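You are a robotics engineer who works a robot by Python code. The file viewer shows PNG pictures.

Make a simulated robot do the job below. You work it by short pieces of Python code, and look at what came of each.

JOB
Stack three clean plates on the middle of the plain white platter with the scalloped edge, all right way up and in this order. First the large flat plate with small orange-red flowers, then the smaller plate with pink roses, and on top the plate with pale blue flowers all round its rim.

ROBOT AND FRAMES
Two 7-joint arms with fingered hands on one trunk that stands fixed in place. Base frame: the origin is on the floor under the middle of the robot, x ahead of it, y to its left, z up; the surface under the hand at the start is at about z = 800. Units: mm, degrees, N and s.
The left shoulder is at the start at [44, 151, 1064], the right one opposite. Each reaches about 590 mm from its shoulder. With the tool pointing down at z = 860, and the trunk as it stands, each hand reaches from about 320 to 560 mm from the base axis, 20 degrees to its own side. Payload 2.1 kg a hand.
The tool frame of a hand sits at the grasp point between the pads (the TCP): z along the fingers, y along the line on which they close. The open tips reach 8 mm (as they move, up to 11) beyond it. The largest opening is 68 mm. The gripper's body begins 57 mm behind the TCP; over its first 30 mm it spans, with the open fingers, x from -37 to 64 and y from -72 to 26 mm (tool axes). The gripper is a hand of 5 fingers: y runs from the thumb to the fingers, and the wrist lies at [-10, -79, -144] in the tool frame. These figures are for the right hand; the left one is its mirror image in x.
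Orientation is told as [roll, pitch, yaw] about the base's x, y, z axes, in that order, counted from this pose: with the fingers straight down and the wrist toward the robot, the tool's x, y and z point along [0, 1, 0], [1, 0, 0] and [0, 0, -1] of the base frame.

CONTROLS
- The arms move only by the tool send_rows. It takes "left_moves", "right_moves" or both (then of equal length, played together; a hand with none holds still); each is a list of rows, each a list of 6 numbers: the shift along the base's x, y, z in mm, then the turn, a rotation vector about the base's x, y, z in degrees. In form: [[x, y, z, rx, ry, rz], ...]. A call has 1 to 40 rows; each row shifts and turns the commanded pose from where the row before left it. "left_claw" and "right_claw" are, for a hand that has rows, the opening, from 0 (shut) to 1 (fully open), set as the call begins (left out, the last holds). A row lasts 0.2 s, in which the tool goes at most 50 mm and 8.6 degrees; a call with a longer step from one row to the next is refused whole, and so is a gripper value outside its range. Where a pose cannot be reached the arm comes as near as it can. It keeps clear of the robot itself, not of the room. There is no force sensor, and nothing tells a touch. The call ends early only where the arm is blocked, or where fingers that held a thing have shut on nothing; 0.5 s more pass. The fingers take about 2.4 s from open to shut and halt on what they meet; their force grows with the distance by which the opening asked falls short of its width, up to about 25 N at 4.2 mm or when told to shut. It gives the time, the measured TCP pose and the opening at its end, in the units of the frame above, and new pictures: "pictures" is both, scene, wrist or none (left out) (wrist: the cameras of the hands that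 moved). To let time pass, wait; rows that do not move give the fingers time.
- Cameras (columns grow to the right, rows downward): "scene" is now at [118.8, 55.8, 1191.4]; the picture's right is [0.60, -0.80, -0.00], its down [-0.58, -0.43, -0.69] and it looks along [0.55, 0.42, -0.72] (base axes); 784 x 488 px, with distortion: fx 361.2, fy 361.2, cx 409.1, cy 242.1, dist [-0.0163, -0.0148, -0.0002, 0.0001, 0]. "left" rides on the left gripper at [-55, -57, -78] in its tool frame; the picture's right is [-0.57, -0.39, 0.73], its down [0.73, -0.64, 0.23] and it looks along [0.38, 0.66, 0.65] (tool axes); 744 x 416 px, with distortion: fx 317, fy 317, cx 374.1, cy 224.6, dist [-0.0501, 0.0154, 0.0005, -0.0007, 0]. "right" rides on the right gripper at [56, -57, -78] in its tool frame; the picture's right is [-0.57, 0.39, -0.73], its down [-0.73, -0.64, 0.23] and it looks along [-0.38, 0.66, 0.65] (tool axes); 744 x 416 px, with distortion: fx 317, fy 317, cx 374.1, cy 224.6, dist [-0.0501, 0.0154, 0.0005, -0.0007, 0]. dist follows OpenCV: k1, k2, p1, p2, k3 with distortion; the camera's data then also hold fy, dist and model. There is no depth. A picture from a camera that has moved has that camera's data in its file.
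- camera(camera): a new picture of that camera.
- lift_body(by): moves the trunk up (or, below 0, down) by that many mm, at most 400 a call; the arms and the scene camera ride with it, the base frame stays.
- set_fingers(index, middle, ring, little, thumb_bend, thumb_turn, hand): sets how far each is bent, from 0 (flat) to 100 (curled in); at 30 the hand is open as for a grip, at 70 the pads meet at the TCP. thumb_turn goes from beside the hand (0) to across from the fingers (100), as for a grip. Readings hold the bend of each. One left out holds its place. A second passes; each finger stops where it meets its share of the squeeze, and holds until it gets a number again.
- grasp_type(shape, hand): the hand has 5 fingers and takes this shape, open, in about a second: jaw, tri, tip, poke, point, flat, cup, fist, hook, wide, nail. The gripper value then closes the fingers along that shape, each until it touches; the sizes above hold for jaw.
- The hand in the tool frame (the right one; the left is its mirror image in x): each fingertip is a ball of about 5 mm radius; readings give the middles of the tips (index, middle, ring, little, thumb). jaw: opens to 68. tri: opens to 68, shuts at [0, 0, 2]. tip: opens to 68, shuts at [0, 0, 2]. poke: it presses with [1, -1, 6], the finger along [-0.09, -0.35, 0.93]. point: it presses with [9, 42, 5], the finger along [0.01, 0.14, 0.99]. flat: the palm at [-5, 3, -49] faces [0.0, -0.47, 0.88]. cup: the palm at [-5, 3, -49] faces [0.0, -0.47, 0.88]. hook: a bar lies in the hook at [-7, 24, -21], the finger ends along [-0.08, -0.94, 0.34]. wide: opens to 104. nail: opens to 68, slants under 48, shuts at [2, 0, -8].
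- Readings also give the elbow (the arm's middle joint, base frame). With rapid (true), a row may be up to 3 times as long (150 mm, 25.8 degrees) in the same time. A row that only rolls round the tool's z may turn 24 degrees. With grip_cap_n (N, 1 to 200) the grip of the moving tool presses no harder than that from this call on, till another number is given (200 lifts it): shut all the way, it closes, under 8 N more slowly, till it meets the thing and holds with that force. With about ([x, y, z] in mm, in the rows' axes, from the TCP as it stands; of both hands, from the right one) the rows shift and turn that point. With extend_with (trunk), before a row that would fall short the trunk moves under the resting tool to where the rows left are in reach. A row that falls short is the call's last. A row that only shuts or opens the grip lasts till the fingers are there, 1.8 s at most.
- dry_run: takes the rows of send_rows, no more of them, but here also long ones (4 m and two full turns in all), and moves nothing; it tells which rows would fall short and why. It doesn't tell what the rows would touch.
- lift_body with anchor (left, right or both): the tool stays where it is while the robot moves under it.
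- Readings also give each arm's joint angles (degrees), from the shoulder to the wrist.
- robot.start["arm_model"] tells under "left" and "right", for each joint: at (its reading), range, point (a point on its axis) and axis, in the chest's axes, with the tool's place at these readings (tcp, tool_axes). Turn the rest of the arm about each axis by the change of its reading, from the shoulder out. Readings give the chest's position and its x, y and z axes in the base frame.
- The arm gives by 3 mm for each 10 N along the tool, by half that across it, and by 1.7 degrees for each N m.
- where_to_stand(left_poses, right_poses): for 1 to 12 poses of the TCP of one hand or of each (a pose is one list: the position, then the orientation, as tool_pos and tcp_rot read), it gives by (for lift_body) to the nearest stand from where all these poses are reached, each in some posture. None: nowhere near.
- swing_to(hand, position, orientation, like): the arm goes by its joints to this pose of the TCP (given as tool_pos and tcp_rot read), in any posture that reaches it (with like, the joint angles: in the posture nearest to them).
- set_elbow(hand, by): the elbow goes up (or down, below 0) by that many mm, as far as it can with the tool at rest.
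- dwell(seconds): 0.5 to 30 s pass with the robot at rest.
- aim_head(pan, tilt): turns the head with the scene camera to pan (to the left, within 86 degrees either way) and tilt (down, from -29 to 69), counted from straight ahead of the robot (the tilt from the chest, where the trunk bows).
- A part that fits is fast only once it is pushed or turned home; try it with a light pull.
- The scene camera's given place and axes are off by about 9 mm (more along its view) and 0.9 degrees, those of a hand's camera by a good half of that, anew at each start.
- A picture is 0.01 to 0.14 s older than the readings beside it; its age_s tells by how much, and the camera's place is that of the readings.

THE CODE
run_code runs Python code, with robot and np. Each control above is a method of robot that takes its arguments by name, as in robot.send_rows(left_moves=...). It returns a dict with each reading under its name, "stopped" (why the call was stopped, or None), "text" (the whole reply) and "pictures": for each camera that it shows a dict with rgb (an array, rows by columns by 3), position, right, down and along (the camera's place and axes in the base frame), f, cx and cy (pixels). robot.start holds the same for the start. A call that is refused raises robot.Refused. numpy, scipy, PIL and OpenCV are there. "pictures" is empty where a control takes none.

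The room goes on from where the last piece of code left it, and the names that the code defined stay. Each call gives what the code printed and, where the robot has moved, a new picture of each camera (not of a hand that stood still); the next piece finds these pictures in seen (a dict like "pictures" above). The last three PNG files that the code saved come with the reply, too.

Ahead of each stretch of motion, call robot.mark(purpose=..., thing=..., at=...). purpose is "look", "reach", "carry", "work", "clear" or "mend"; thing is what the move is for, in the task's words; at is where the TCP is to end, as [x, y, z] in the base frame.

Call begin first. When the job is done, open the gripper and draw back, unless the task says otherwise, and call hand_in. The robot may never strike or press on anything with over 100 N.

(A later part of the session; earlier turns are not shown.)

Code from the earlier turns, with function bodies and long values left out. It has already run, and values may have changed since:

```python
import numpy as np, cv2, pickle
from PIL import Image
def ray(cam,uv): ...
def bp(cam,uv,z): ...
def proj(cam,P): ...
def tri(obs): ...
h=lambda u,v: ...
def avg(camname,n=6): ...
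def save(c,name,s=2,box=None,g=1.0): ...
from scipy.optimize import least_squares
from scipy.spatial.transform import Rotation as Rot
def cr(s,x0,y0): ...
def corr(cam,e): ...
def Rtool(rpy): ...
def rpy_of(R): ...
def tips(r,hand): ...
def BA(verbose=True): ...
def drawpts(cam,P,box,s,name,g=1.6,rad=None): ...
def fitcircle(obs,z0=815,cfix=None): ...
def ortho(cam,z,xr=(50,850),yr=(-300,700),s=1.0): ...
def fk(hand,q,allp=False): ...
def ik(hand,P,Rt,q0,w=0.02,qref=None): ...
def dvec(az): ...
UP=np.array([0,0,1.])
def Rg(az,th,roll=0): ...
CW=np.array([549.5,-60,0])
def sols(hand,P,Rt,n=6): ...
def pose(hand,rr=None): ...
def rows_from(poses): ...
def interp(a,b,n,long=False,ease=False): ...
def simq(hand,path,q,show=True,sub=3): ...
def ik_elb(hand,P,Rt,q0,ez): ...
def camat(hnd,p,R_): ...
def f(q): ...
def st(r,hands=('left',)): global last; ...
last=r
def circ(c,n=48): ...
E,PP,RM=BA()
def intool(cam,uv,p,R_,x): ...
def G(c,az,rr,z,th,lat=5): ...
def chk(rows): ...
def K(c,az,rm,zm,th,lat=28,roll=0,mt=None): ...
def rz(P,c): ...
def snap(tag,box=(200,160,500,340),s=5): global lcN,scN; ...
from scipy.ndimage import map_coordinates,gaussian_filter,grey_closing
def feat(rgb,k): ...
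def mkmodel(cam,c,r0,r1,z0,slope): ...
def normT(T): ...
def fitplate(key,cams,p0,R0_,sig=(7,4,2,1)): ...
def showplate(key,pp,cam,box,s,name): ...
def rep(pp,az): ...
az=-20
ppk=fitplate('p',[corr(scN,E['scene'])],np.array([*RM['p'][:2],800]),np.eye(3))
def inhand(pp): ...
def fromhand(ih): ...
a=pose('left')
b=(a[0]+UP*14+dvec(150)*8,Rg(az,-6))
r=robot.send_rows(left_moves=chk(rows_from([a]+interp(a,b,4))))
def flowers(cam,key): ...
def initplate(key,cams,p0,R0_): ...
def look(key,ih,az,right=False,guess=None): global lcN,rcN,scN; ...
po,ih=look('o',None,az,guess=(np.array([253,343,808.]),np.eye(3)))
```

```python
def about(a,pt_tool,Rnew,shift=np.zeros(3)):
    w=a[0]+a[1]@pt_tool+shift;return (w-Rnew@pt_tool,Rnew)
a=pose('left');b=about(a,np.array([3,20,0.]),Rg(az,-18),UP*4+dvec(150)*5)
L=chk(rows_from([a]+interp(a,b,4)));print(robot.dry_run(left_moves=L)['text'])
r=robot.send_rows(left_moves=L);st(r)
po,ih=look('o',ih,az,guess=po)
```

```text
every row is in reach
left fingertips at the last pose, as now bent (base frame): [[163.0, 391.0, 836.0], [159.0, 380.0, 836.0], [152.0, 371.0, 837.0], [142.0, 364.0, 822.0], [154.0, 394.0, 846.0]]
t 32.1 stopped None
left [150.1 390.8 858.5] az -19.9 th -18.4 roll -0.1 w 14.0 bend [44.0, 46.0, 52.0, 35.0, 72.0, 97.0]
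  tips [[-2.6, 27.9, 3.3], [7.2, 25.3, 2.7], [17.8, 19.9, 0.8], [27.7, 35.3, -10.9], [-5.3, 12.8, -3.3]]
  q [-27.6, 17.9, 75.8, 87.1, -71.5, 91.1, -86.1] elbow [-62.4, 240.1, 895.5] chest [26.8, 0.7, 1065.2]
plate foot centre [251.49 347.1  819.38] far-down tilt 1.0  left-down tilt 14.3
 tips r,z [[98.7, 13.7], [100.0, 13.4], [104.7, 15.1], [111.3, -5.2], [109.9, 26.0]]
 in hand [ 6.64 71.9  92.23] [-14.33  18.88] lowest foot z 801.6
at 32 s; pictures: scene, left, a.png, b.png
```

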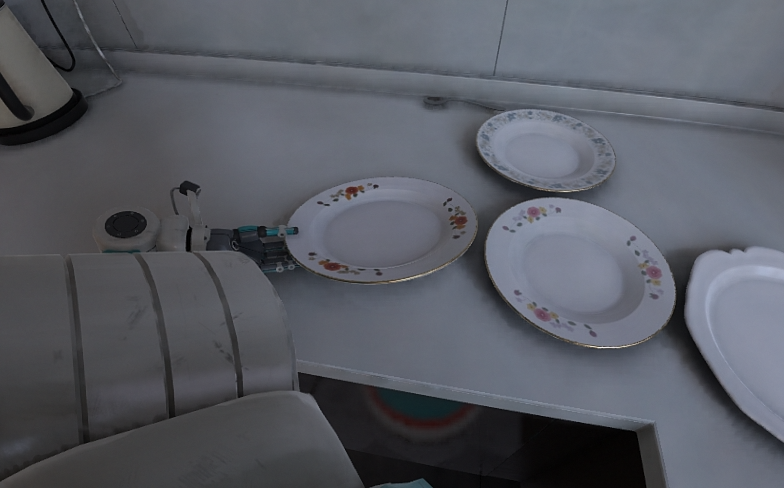

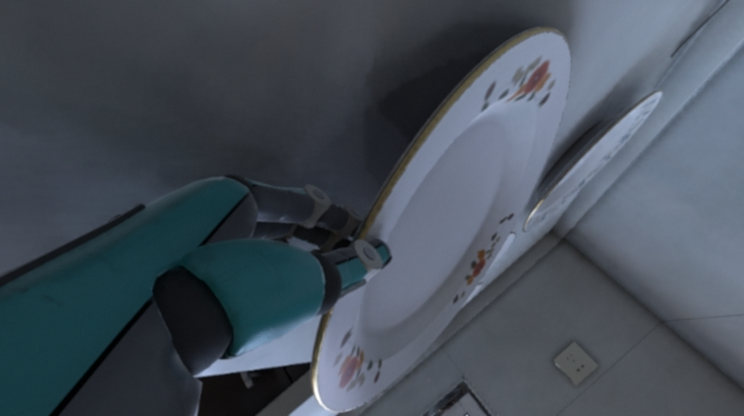

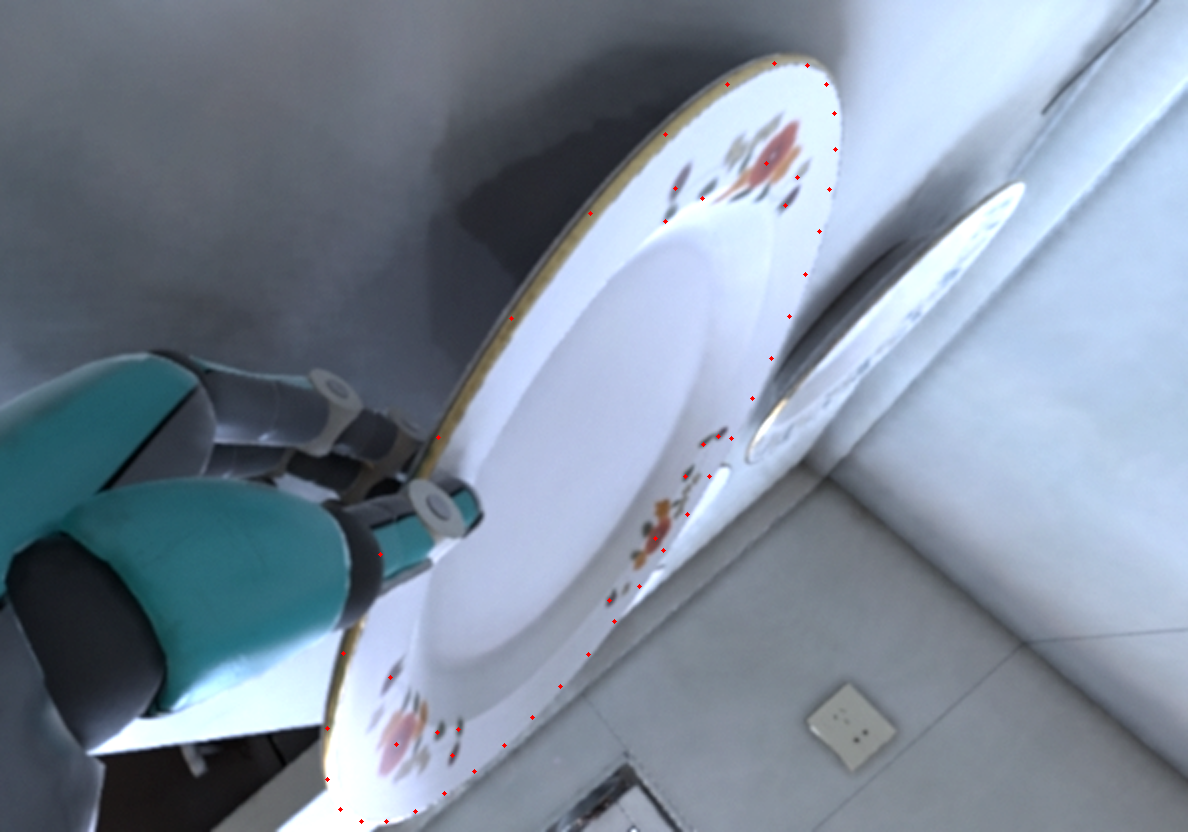

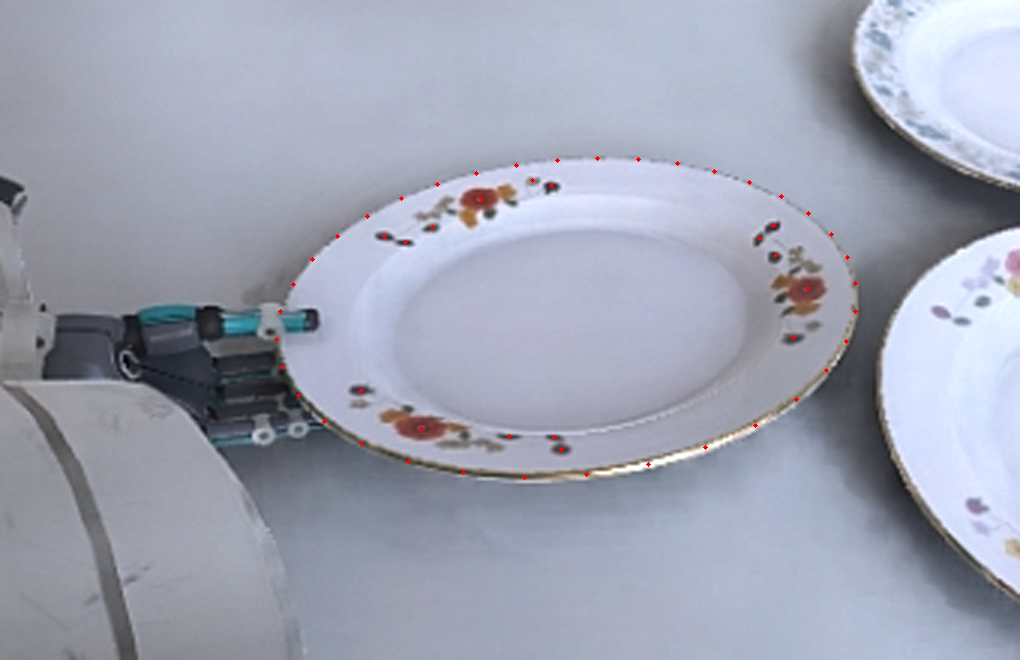

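```python
robot.mark(purpose='mend',thing='large flat plate with small orange-red flowers',at=[150,391,858])
r=robot.set_fingers(ring=38,hand='left');st(r)
po,ih=look('o',ih,az,guess=po)
```

```text
t 33.0 stopped None
left [149.9 390.7 858.8] az -19.8 th -18.4 roll -0.2 w 0.4 bend [44.0, 49.0, 37.0, 35.0, 73.0, 80.0]
  tips [[-6.9, 26.2, 2.9], [7.2, 23.0, 2.7], [16.7, 32.7, -0.3], [27.7, 35.3, -10.9], [-11.8, 13.4, -4.5]]
  q [-27.6, 17.8, 75.8, 87.2, -71.6, 91.0, -86.2] elbow [-62.4, 240.1, 895.5] chest [26.5, 0.5, 1065.2]
plate foot centre [251.61 348.83 820.52] far-down tilt 0.9  left-down tilt 15.8
 tips r,z [[99.4, 15.4], [100.5, 14.4], [100.7, 2.0], [111.2, -6.8], [110.8, 26.0]]
 in hand [ 5.09 71.   92.18] [-15.93  18.64] lowest foot z 800.9
at 33 s; pictures: scene, left, a.png, b.png
```

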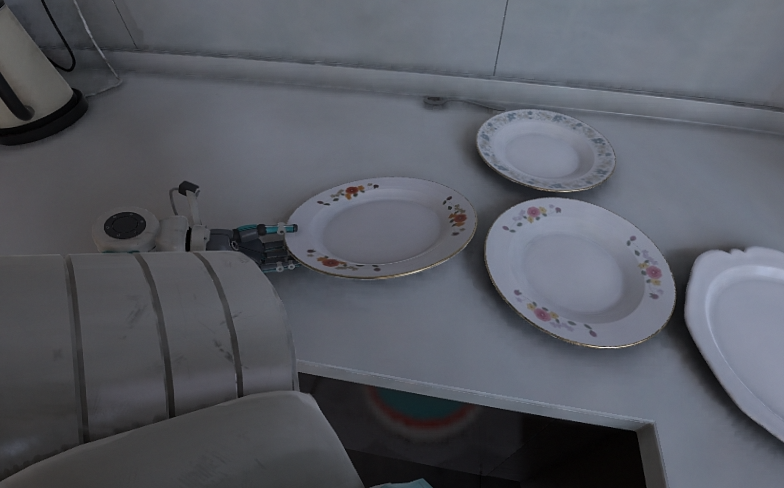

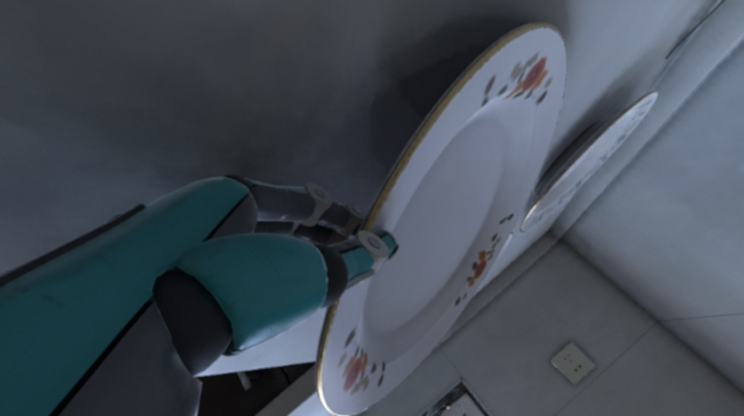

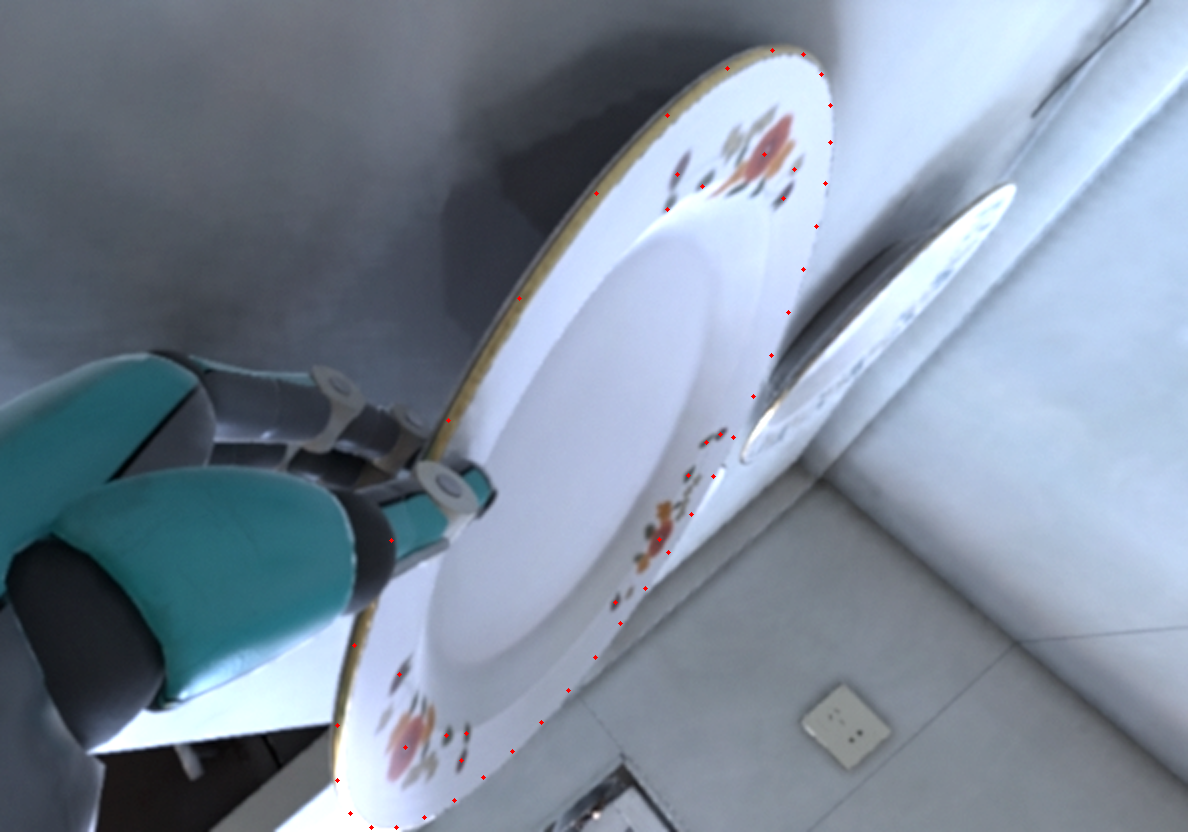

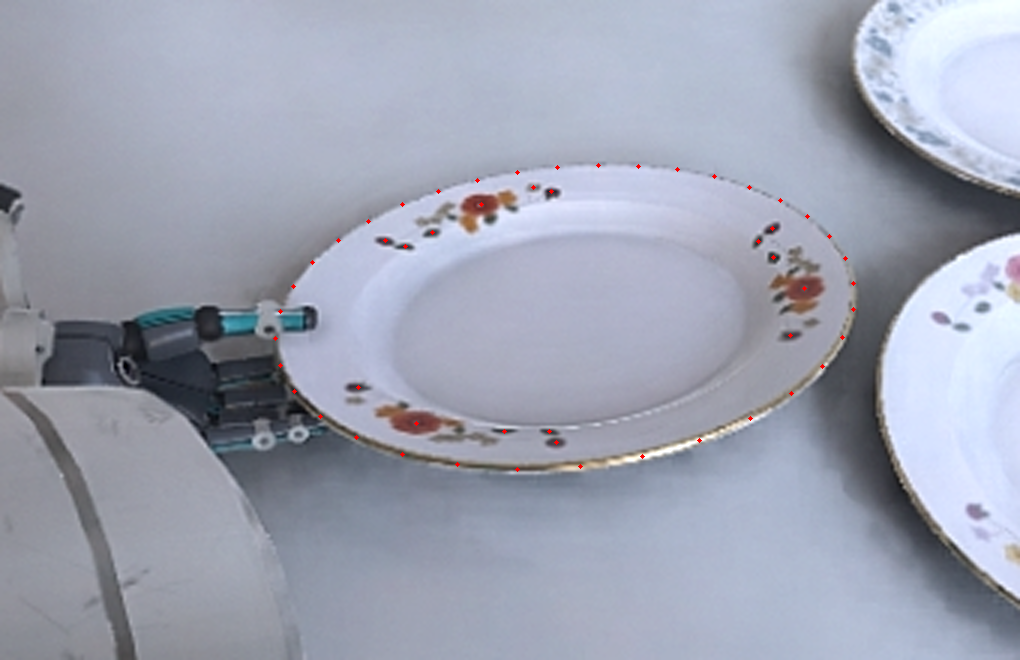

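```python
def PL(pose_): return [*map(float,pose_[0]),*map(float,rpy_of(pose_[1]))]
def H(c,rho,az,rr,z,th,roll=0): return (np.array([c[0],c[1],z])-dvec(rho)*rr,Rg(az,th,roll))
for rho,az_ in [(60,45),(70,50),(80,60),(90,70),(90,90)]:
    for th in (10,28):
        w=robot.where_to_stand(left_poses=[PL(H(CW,-rho,-az_,102,835,th))],right_poses=[PL(H(CW,rho,az_,102,835,th))])
        print(rho,az_,th,w['text'].replace('\n',' | '))
for x in (540,570,600,630,660,700,750):
    w=robot.where_to_stand(left_poses=[PL((np.array([x,151,835.]),Rg(0,28)))]);print(x,w['text'].replace('\n',' | '))
```

```text
60 45 10 by: -200.0
60 45 28 by: -100.0
70 50 10 by: -200.0
70 50 28 by: -100.0
80 60 10 by: None
80 60 28 by: None
90 70 10 by: None
90 70 28 by: None
90 90 10 by: None
90 90 28 by: None
540 by: -100.0
570 by: None
600 by: None
630 by: None
660 by: None
700 by: None
750 by: None
at 33 s; pictures: scene
```

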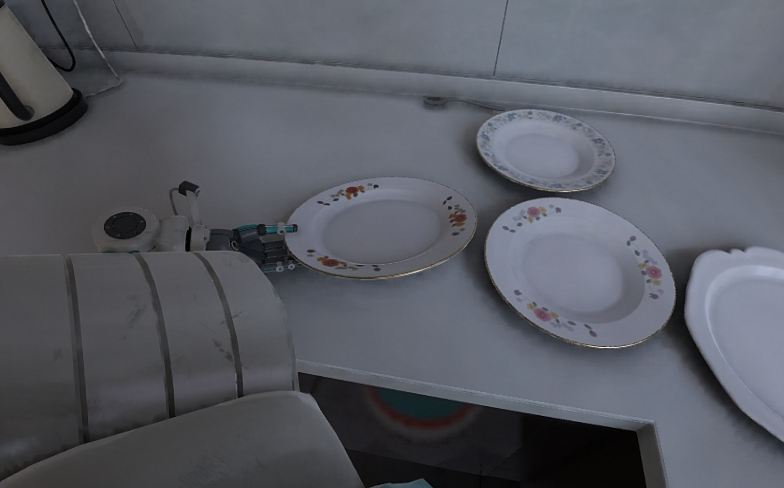

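```python
a=pose('left');tp=np.array([1,24.5,3.]);w=a[0]+a[1]@tp
b=about(a,tp,Rg(-22,12),UP*(815-w[2]))
robot.mark(purpose='mend',thing='large flat plate with small orange-red flowers',at=[float(v) for v in b[0]])
r=robot.send_rows(left_moves=chk(rows_from([a]+interp(a,b,7,ease=True))));st(r);print(tips(r,'left'))
po,ih=look('o',ih,az,guess=(np.array([251,347,802.]),np.eye(3)))
```

```text
t 34.9 stopped None
left [163.6 385.7 841.7] az -22.4 th 11.5 roll -0.3 w 11.1 bend [50.0, 55.0, 38.0, 34.0, 70.0, 29.0]
  tips [[-8.0, 21.7, 2.1], [6.9, 17.5, 1.6], [17.3, 31.6, -0.3], [27.7, 35.3, -10.9], [-24.7, 25.0, -15.9]]
  q [-36.9, 24.7, 69.8, 104.2, -91.6, 86.4, -67.4] elbow [-75.8, 263.5, 920.2] chest [25.7, -1.0, 1067.1]
[[164.6  394.07 820.06]
 [159.23 380.14 824.19]
 [150.97 372.38 810.7 ]
 [136.72 367.02 809.13]
 [154.06 416.49 820.51]]
plate foot centre [248.32 372.91 807.6 ] far-down tilt 9.2  left-down tilt 12.2
 tips r,z [[87.2, -3.5], [90.9, -2.7], [95.6, -18.7], [109.1, -24.2], [104.6, -2.2]]
 in hand [-20.32  16.95  88.34] [-12.93  -2.57] lowest foot z 788.5
at 35 s; pictures: scene, left, a.png, b.png
```

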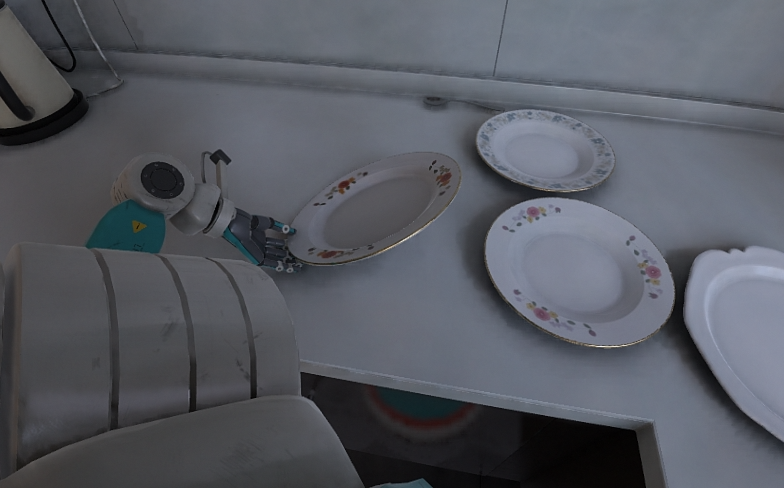

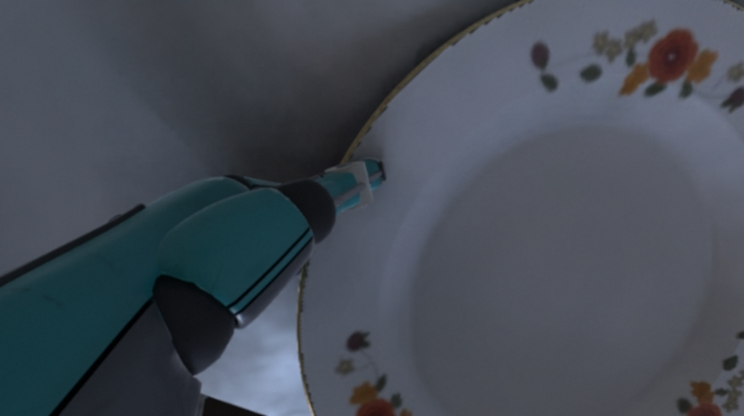

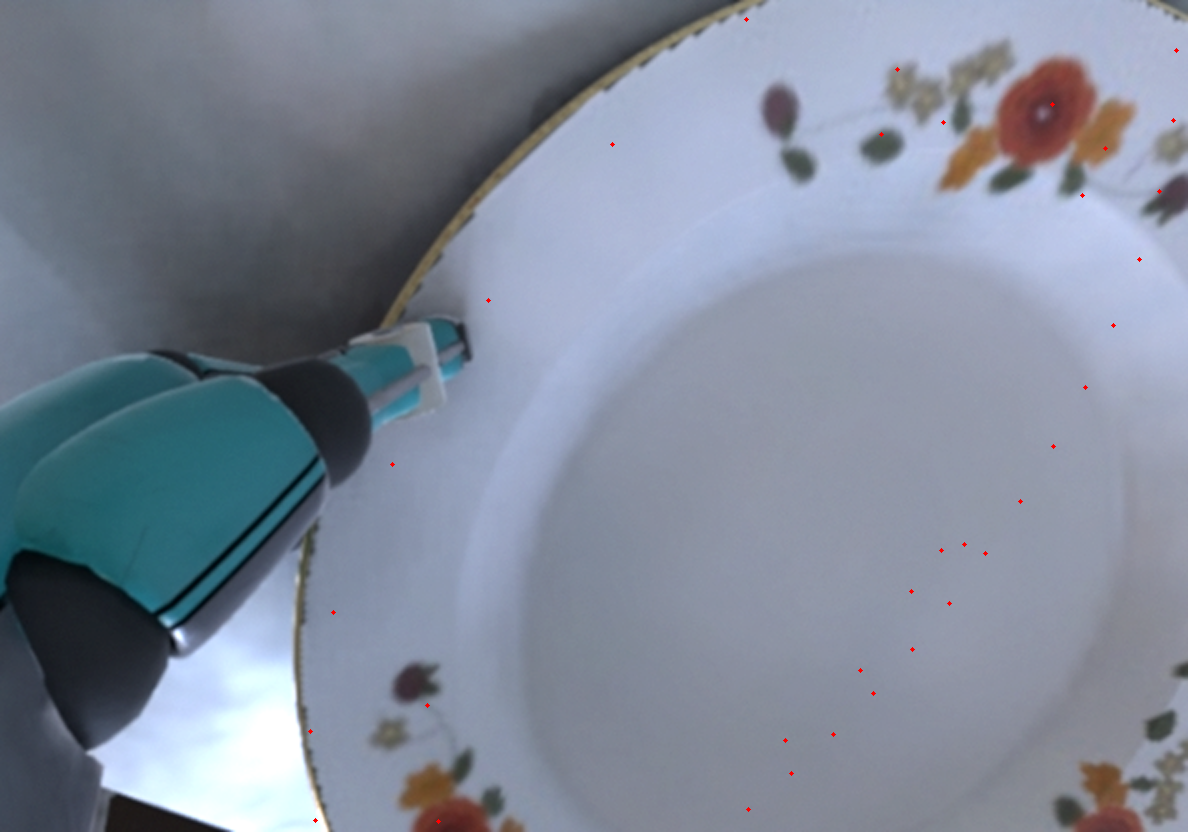

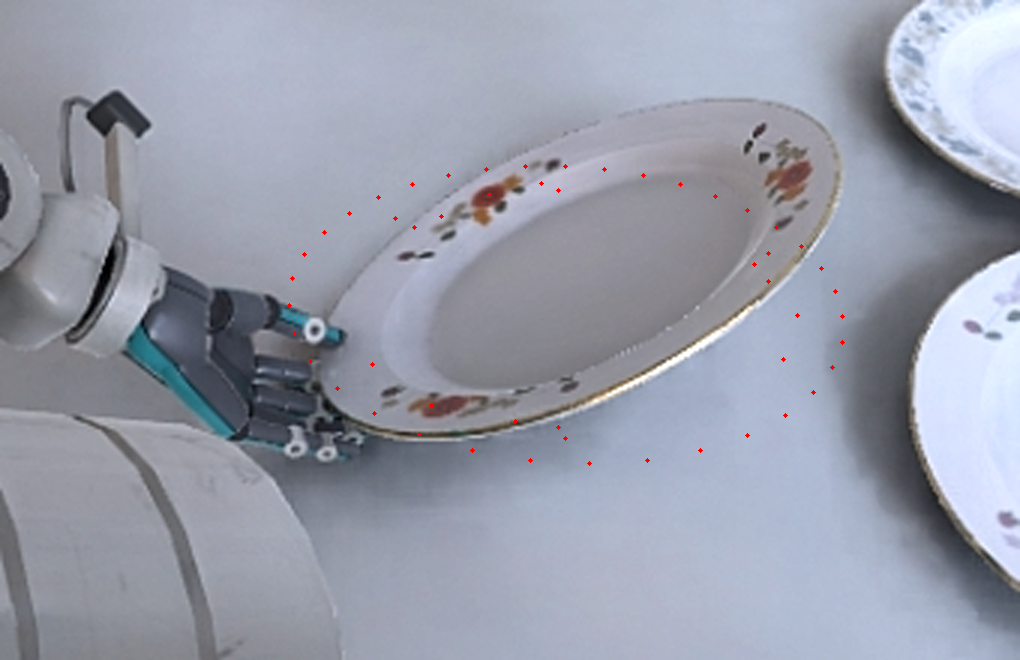

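```python
u=proj(corr(scN,E['scene']),po[0])[0].astype(int);x0=int(np.clip(u[0]-190,0,784-340));y0=int(np.clip(u[1]-110,0,488-220))
Sx=cr(3,x0,y0);Lx=cr(2,150,0)
cams=[corr(scN,E['scene']),corr(lcN,E['left'])]
obs=[(0,'oA',Sx(795,177)),(0,'oB',Sx(488,195)),(0,'oC',Sx(447,405)),(0,'oA_bud',Sx(759,130)),(0,'oB_bud',Sx(407,257)),(0,'oB_tul',Sx(553,164)),(1,'oB',Lx(1043,112)),(1,'oB_bud',Lx(781,110)),(1,'oB_leaf',Lx(882,147)),(1,'oC_tul',Lx(413,682))]
def f(x):
    R_=Rot.from_rotvec(x[3:]).as_matrix()
    return np.concatenate([proj(cams[i],R_@(PP[n]-[*RM['o'][:2],800])+x[:3])[0]-u for i,n,u in obs])
s=least_squares(f,[250,360,830,0,0,0]);print(np.abs(s.fun).max())
po=(s.x[:3],Rot.from_rotvec(s.x[3:]).as_matrix());rep(po,-22)
n=po[1][:,2];print('tilt',np.degrees(np.arccos(n[2])),'towards',np.degrees(np.arctan2(n[1],n[0])))
for rr,zz in [(68,0),(74,0),(80,2),(88,8),(95,15),(122,24)]:
    P=circ([0,0,zz,rr],360)@po[1].T+po[0];print(rr,zz,P[P[:,2].argmin()])
```

```text
1.2371599247654785
plate foot centre [259.12 371.72 830.66] far-down tilt -16.8  left-down tilt 16.7
 tips r,z [[96.7, 13.9], [99.6, 13.4], [110.0, -0.5], [124.4, -1.7], [112.0, 24.4]]
tilt 24.07249457556094 towards 113.27311123863986
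68 0 [234.25 428.6  802.92]
74 0 [232.05 433.62 800.48]
80 2 [229.53 439.39 799.86]
88 8 [225.64 448.33 802.07]
95 15 [221.95 456.81 805.61]
122 24 [210.62 482.77 802.81]
at 35 s; pictures: none, as the robot has not moved
```

```python
for i_,m_ in [(48,51),(45,46),(41,41)]:
    r=robot.set_fingers(index=i_,middle=m_,hand='left');st(r);print(tips(r,'left')[[0,1,4]].round(1).tolist())
```

```text
t 35.8 stopped None
left [163.1 387.  840.4] az -22.3 th 11.5 roll 0.1 w 12.4 bend [43.0, 43.0, 38.0, 33.0, 75.0, 30.0]
  tips [[-7.1, 27.6, 1.8], [6.2, 27.5, 1.4], [17.3, 31.6, -0.3], [28.7, 35.3, -11.0], [-29.4, 18.0, -13.4]]
  q [-36.8, 24.6, 69.7, 104.1, -91.6, 86.4, -67.2] elbow [-77.8, 260.5, 919.9] chest [26.0, -0.8, 1067.0]
[[162.3, 395.0, 813.0], [156.9, 382.8, 813.2], [158.8, 420.5, 825.4]]
t 36.7 stopped None
left [162.9 387.4 840.1] az -22.4 th 11.4 roll -0.1 w 17.0 bend [43.0, 43.0, 39.0, 33.0, 75.0, 31.0]
  tips [[0.0, 26.7, 2.6], [9.9, 26.4, 4.7], [18.3, 32.1, 0.7], [28.7, 35.3, -11.0], [-27.3, 17.5, -11.9]]
  q [-36.8, 24.6, 69.7, 104.1, -91.6, 86.4, -67.4] elbow [-77.8, 260.5, 919.9] chest [25.7, 0.4, 1067.2]
[[160.4, 388.5, 813.4], [158.6, 378.5, 813.3], [159.3, 418.4, 825.3]]
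t 37.6 stopped None
left [163.  387.5 840.4] az -22.4 th 11.3 roll 0.3 w 18.1 bend [41.0, 40.0, 38.0, 33.0, 74.0, 32.0]
  tips [[0.2, 28.9, 2.5], [10.0, 28.1, 3.9], [18.6, 31.6, -0.1], [28.7, 35.3, -11.0], [-27.5, 16.1, -10.4]]
  q [-36.8, 24.7, 69.7, 103.8, -91.3, 86.6, -67.2] elbow [-79.3, 263.8, 920.1] chest [25.7, 0.5, 1067.3]
[[159.9, 388.4, 811.6], [157.6, 378.7, 812.1], [161.1, 417.9, 826.5]]
at 38 s; pictures: scene, left
```

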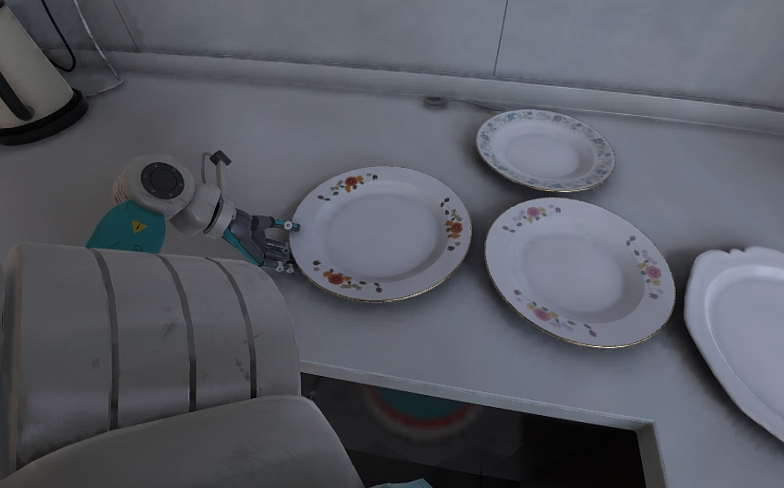

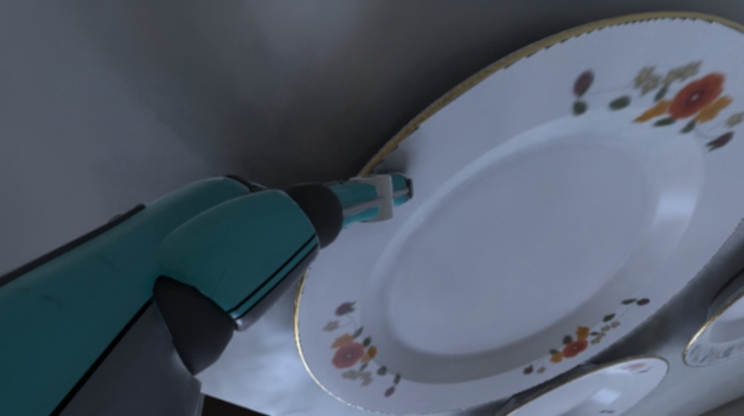

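```python
po,ih=look('o',ih,-22,guess=(np.array([250,360,800.]),np.eye(3)))
CO=np.array([*po[0][:2],0])
def Hd(hand,c,az,rr,z,th,lat=12):
    s=1 if hand=='left' else -1
    return (np.array([c[0],c[1],z])-dvec(az)*rr+dvec(az+90)*lat*s,Rg(az,th))
print('right now',last['right_joint angles'])
for aR in (50,65,80):
    for th in (26,-15):
        for q in sols('right',*Hd('right',CO,aR,100,822 if th>0 else 860,th),n=5):
            ps=fk('right',q,True)[2];print(aR,th,q.round(0),'elbow',ps[3].round(0),'wr',ps[5].round(0))
for th in (15,-10):
    for q in sols('right',*Hd('right',CW,35,100,850,th),n=5):
        ps=fk('right',q,True)[2];print('plat',th,q.round(0),'elbow',ps[3].round(0),'wr',ps[5].round(0))
```

```text
plate foot centre [257.85 362.12 800.41] far-down tilt 0.1  left-down tilt -0.1
 tips r,z [[101.4, 11.0], [101.7, 11.6], [108.3, 9.0], [122.3, 7.6], [111.8, 25.9]]
 in hand [-12.84  20.07 103.3 ] [  0.41 -11.2 ] lowest foot z 800.2
right now [61.5, 59.1, -48.1, 46.7, -50.8, 86.4, -125.3]
65 -15 [  43.  -13.  -94.   87.  -11.  -44. -126.] elbow [167. -76. 898.] wr [150. 126. 899.]
80 -15 [ 23. -16. -58.  82.  33. -41. 151.] elbow [114. -68. 873.] wr [215. 106. 899.]
80 -15 [  63.   -9. -102.   82.    7.  -21. -124.] elbow [219. -92. 946.] wr [215. 106. 899.]
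plat 15 [ 38.   6.   3.  84.  26. -86. 146.] elbow [ 181. -173.  895.] wr [ 372. -187.  964.]
plat 15 [  62.   44.  -64.   84. -114.   51.    1.] elbow [ 194. -285.  977.] wr [ 372. -187.  964.]
plat -10 [ 29.  28. -19.  85.  61. -41. 148.] elbow [ 142. -245.  892.] wr [ 341. -208.  903.]
plat -10 [  74.   50. -100.   85.  -17.   -4.  -84.] elbow [ 190. -302. 1001.] wr [ 341. -208.  903.]
plat -10 [  79.   49. -107.   85.  134.    6.  129.] elbow [ 195. -300. 1010.] wr [ 341. -208.  903.]
plat -10 [  44.   45.  -53.   85. -112.   21.  -13.] elbow [ 160. -291.  941.] wr [ 341. -208.  903.]
at 38 s; pictures: a.png, b.png
```

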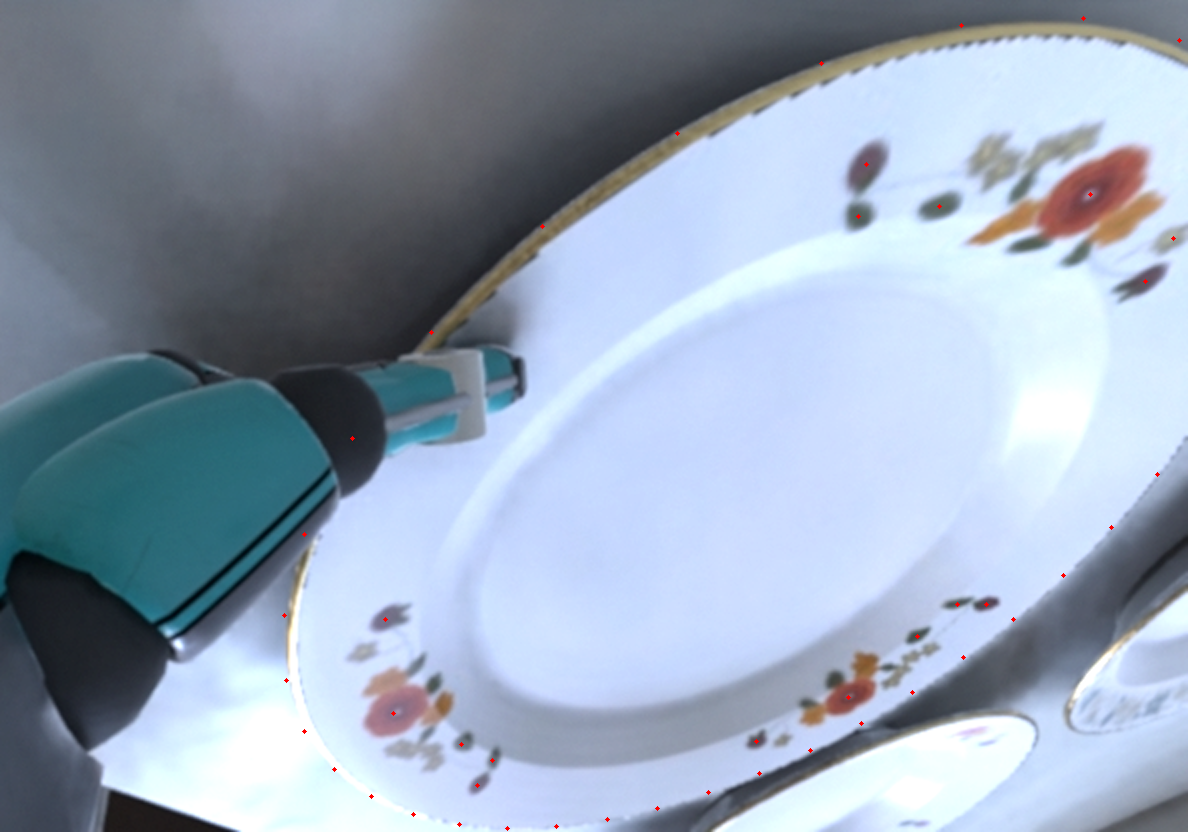

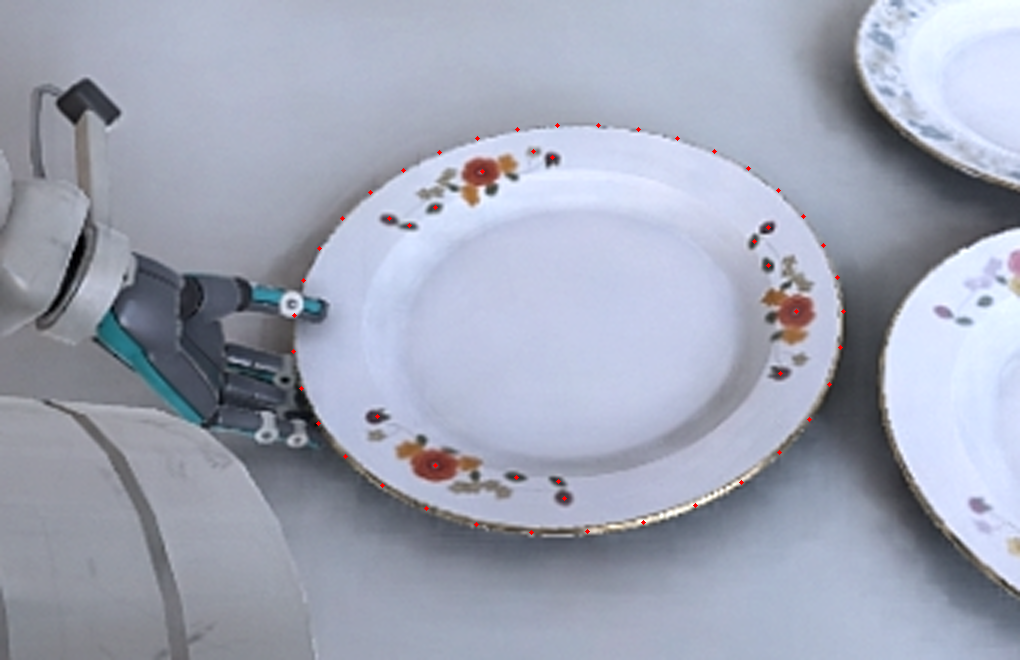

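```python
for aR in (50,65,80,95):
    out=[]
    for th,z in ((26,822),(0,845),(-15,860)):
        w=robot.where_to_stand(right_poses=[PL(Hd('right',CO,aR,100,z,th))]);out.append(w['text'].replace('\n',' | '))
    print(aR,out)
for az_ in (-15,-25,-35):
    path=[pose('left'),Hd('left',CO,-5,93,822,26,38),Hd('left',CO,-5,95,845,-15,38),Hd('left',CO,-5,95,880,-15,38),Hd('left',[430,280],-15,93,880,-15,38),Hd('left',[520,110],az_,93,880,-15,38),Hd('left',CW,az_,93,875,-12,38),Hd('left',CW,az_,93,850,-5,38),Hd('left',CW,az_,93,850,15,38),Hd('left',CW,az_,140,870,15,38)]
    print(az_,robot.dry_run(left_moves=rows_from(path))['text'].split('\n')[0])
```

```text
code34:5: UserWarning: Gimbal lock detected. Setting third angle to zero since it is not possible to uniquely determine all angles.
  w=robot.where_to_stand(right_poses=[PL(Hd('right',CO,aR,100,z,th))]);out.append(w['text'].replace('\n',' | '))
50 ['by: None', 'by: None', 'by: None']
65 ['by: None', 'by: -100.0', 'by: 0.0']
80 ['by: None', 'by: -100.0', 'by: -100.0']
95 ['by: None', 'by: -200.0', 'by: -200.0']
-15 left hand would fall short: row 6, 7, 8, 9 (row 6: joint 5 at its end (1 is at the shoulder); short by 114.0 mm and 3.0 degrees; another posture of the arm reaches the last pose; with extend_with the robot looks for a place from which the rows are in reach)
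-25 left hand would fall short: row 6, 7 (row 6: joint 5 at its end (1 is at the shoulder); short by 22.0 mm and 0.0 degrees; another posture of the arm reaches the last pose; with extend_with the robot looks for a place from which the rows are in reach)
-35 every row is in reach
at 38 s; pictures: scene
```

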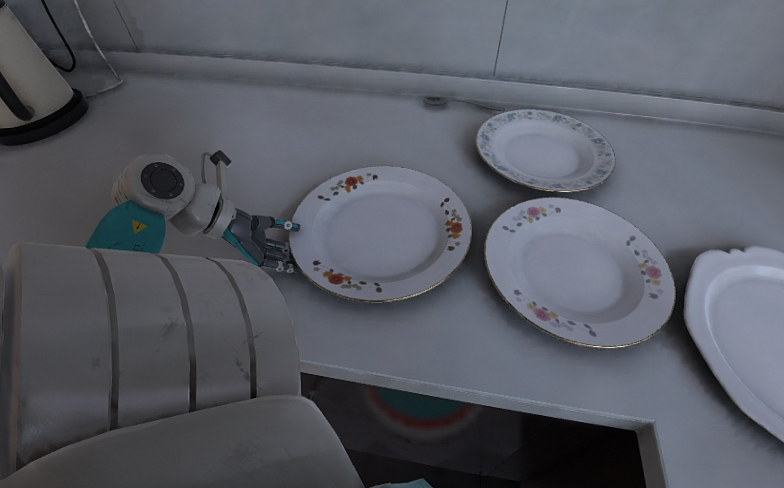

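```python
az=0
tgt=Hd('left',CO,az,93.5,821.5,26,36)
robot.mark(purpose='mend',thing='large flat plate with small orange-red flowers',at=[float(v) for v in tgt[0]])
a=pose('left');b=Hd('left',CO,az,120,841,22,36)
r=robot.send_rows(left_moves=chk([[0]*6]*3+rows_from([a]+interp(a,b,5,ease=True))),left_claw=0.72);st(r);print(rz(tips(r,'left'),CO))
a=pose('left');b=Hd('left',CO,az,128,828,26,36)
r=robot.send_rows(left_moves=chk(rows_from([a]+interp(a,b,7,ease=True))),left_claw=0.22);st(r);print(rz(tips(r,'left'),CO))
a=pose('left')
r=robot.send_rows(left_moves=chk(rows_from([a]+interp(a,tgt,5,ease=True))));st(r);print(rz(tips(r,'left'),CO))
po,ih=look('o',ih,az,guess=po)
```

```text
t 44.5 stopped None
left [138.2 397.9 843. ] az 0.1 th 22.6 roll -0.2 w 53.4 bend [42.0, 28.0, 41.0, 42.0, 41.0, 99.0]
  tips [[-3.9, 27.7, 3.5], [7.3, 42.1, 0.8], [18.0, 30.2, 0.3], [28.3, 31.2, -9.8], [-0.4, -30.7, 2.3]]
  q [-42.6, 18.3, 72.6, 119.9, -106.0, 83.2, -39.3] elbow [-98.5, 243.4, 925.3] chest [26.1, -0.8, 1066.5]
[[133.14 816.09]
 [138.07 803.81]
 [132.17 814.96]
 [140.85 817.89]
 [111.73 870.46]]
t 46.4 stopped None
left [129.5 397.1 824.1] az -0.1 th 26.1 roll 0.1 w 14.5 bend [61.0, 61.0, 61.0, 61.0, 62.0, 100.0]
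  tips [[-4.1, 12.4, 2.8], [7.0, 12.3, 2.1], [18.5, 12.7, 0.0], [28.1, 13.8, -7.4], [0.0, -12.4, 2.6]]
  q [-43.5, 18.1, 70.1, 118.2, -108.7, 82.8, -40.3] elbow [-103.8, 242.1, 927.2] chest [24.0, -1.1, 1066.2]
[[136.97 811.72]
 [134.81 812.15]
 [134.97 812.74]
 [141.27 815.03]
 [125.54 834.09]]
t 47.7 stopped None
left [163.4 399.1 822.5] az -0.1 th 26.2 roll 0.1 w 13.8 bend [61.0, 63.0, 61.0, 61.0, 62.0, 100.0]
  tips [[-4.1, 12.4, 2.8], [6.8, 11.0, 1.5], [18.5, 12.7, 0.0], [28.1, 13.8, -7.4], [0.0, -12.4, 2.6]]
  q [-39.2, 23.5, 64.5, 117.3, -113.0, 82.2, -33.9] elbow [-85.3, 258.2, 924.9] chest [23.7, -1.5, 1066.3]
[[105.71 810.13]
 [102.51 811.98]
 [101.77 811.13]
 [107.59 813.43]
 [ 94.21 832.48]]
plate foot centre [257.79 362.33 800.64] far-down tilt 0.1  left-down tilt -0.1
 tips r,z [[105.6, 9.3], [102.4, 11.2], [101.7, 10.4], [107.5, 12.7], [94.1, 31.7]]
 in hand [ 36.6  -22.03  94.42] [  0.22 -26.15] lowest foot z 800.5
at 48 s; pictures: scene, left, a.png, b.png
```

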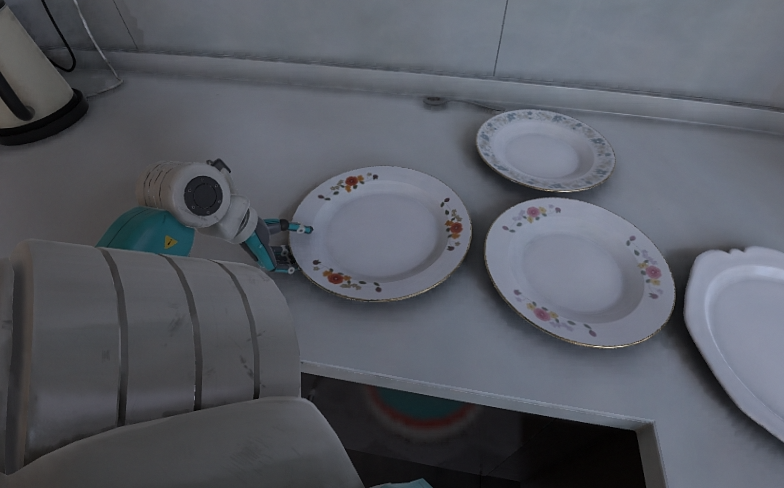

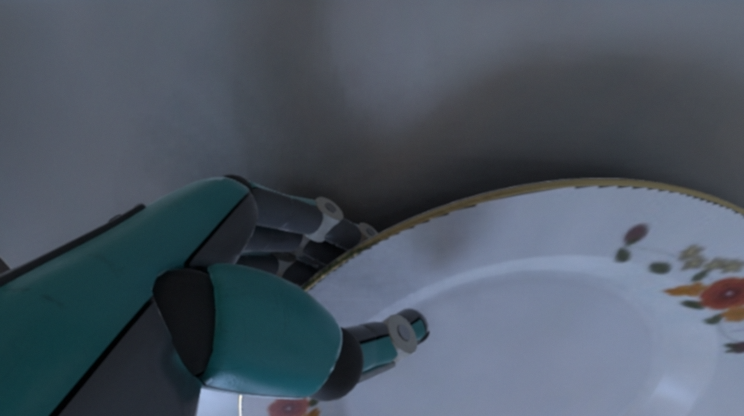

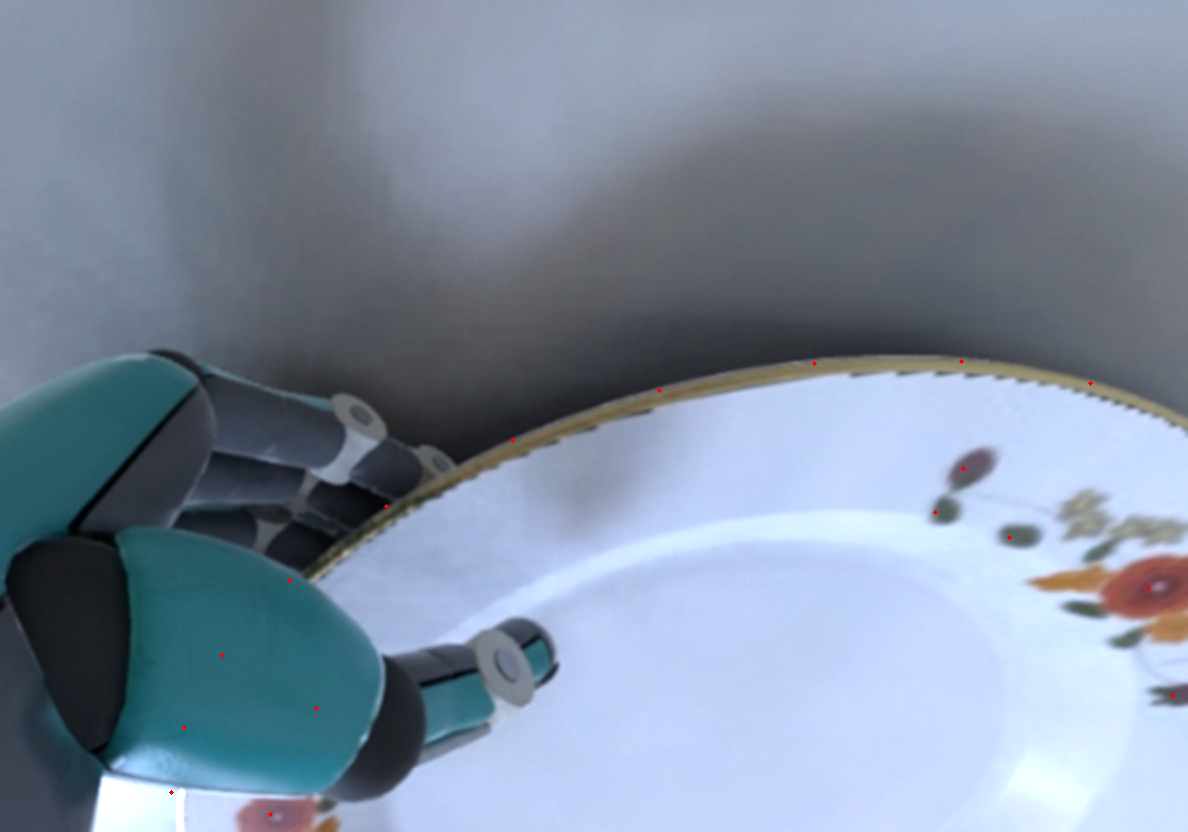

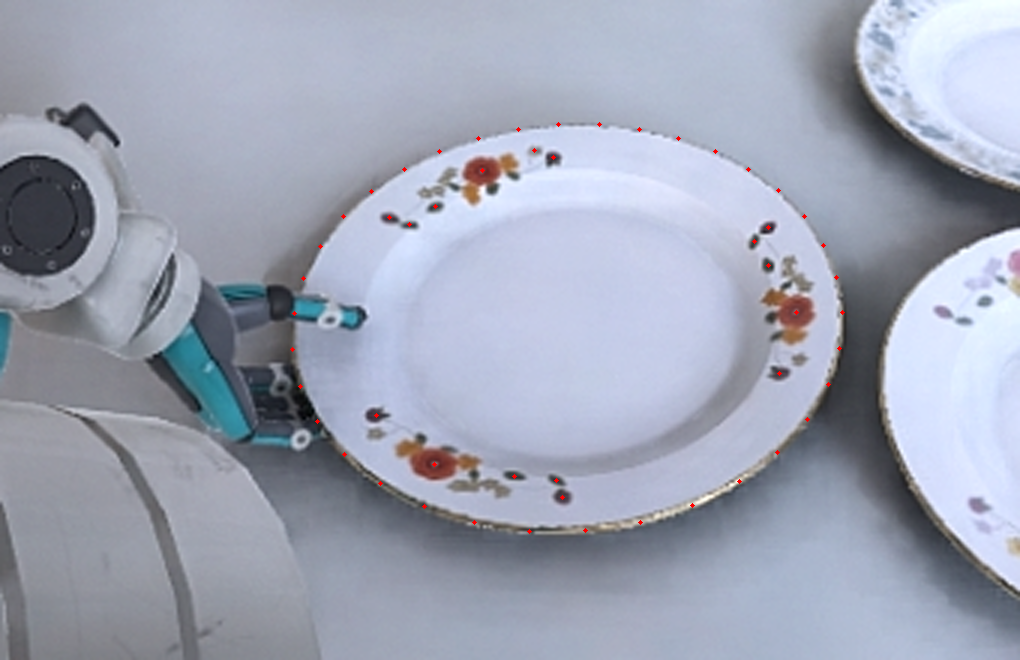

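```python
r=robot.send_rows(left_moves=[[2.5,-0.5,0,0,0,0],[0,0,-1,0,0,0],[0]*6],left_claw=0,grip_cap_n=16);st(r)
po,ih=look('o',ih,az,guess=po)
```

```text
t 48.8 stopped None
left [167.1 397.7 819.9] az -0.2 th 26.1 roll 0.2 w 0.1 bend [66.0, 68.0, 66.0, 65.0, 71.0, 100.0]
  tips [[-4.2, 4.6, 2.6], [6.7, 6.8, 2.1], [17.9, 8.4, -0.1], [27.9, 9.9, -7.9], [-0.4, -3.7, 2.5]]
  q [-38.7, 23.7, 63.7, 117.1, -113.4, 81.8, -33.6] elbow [-81.1, 258.4, 922.4] chest [24.2, -0.7, 1066.2]
plate foot centre [261.65 363.   800.02] far-down tilt 0.3  left-down tilt -0.2
 tips r,z [[102.0, 14.0], [99.8, 12.3], [99.9, 11.9], [106.4, 14.0], [97.4, 21.5]]
 in hand [ 34.37 -23.69  93.79] [  0.35 -25.81] lowest foot z 799.6
at 49 s; pictures: scene, left, a.png, b.png
```

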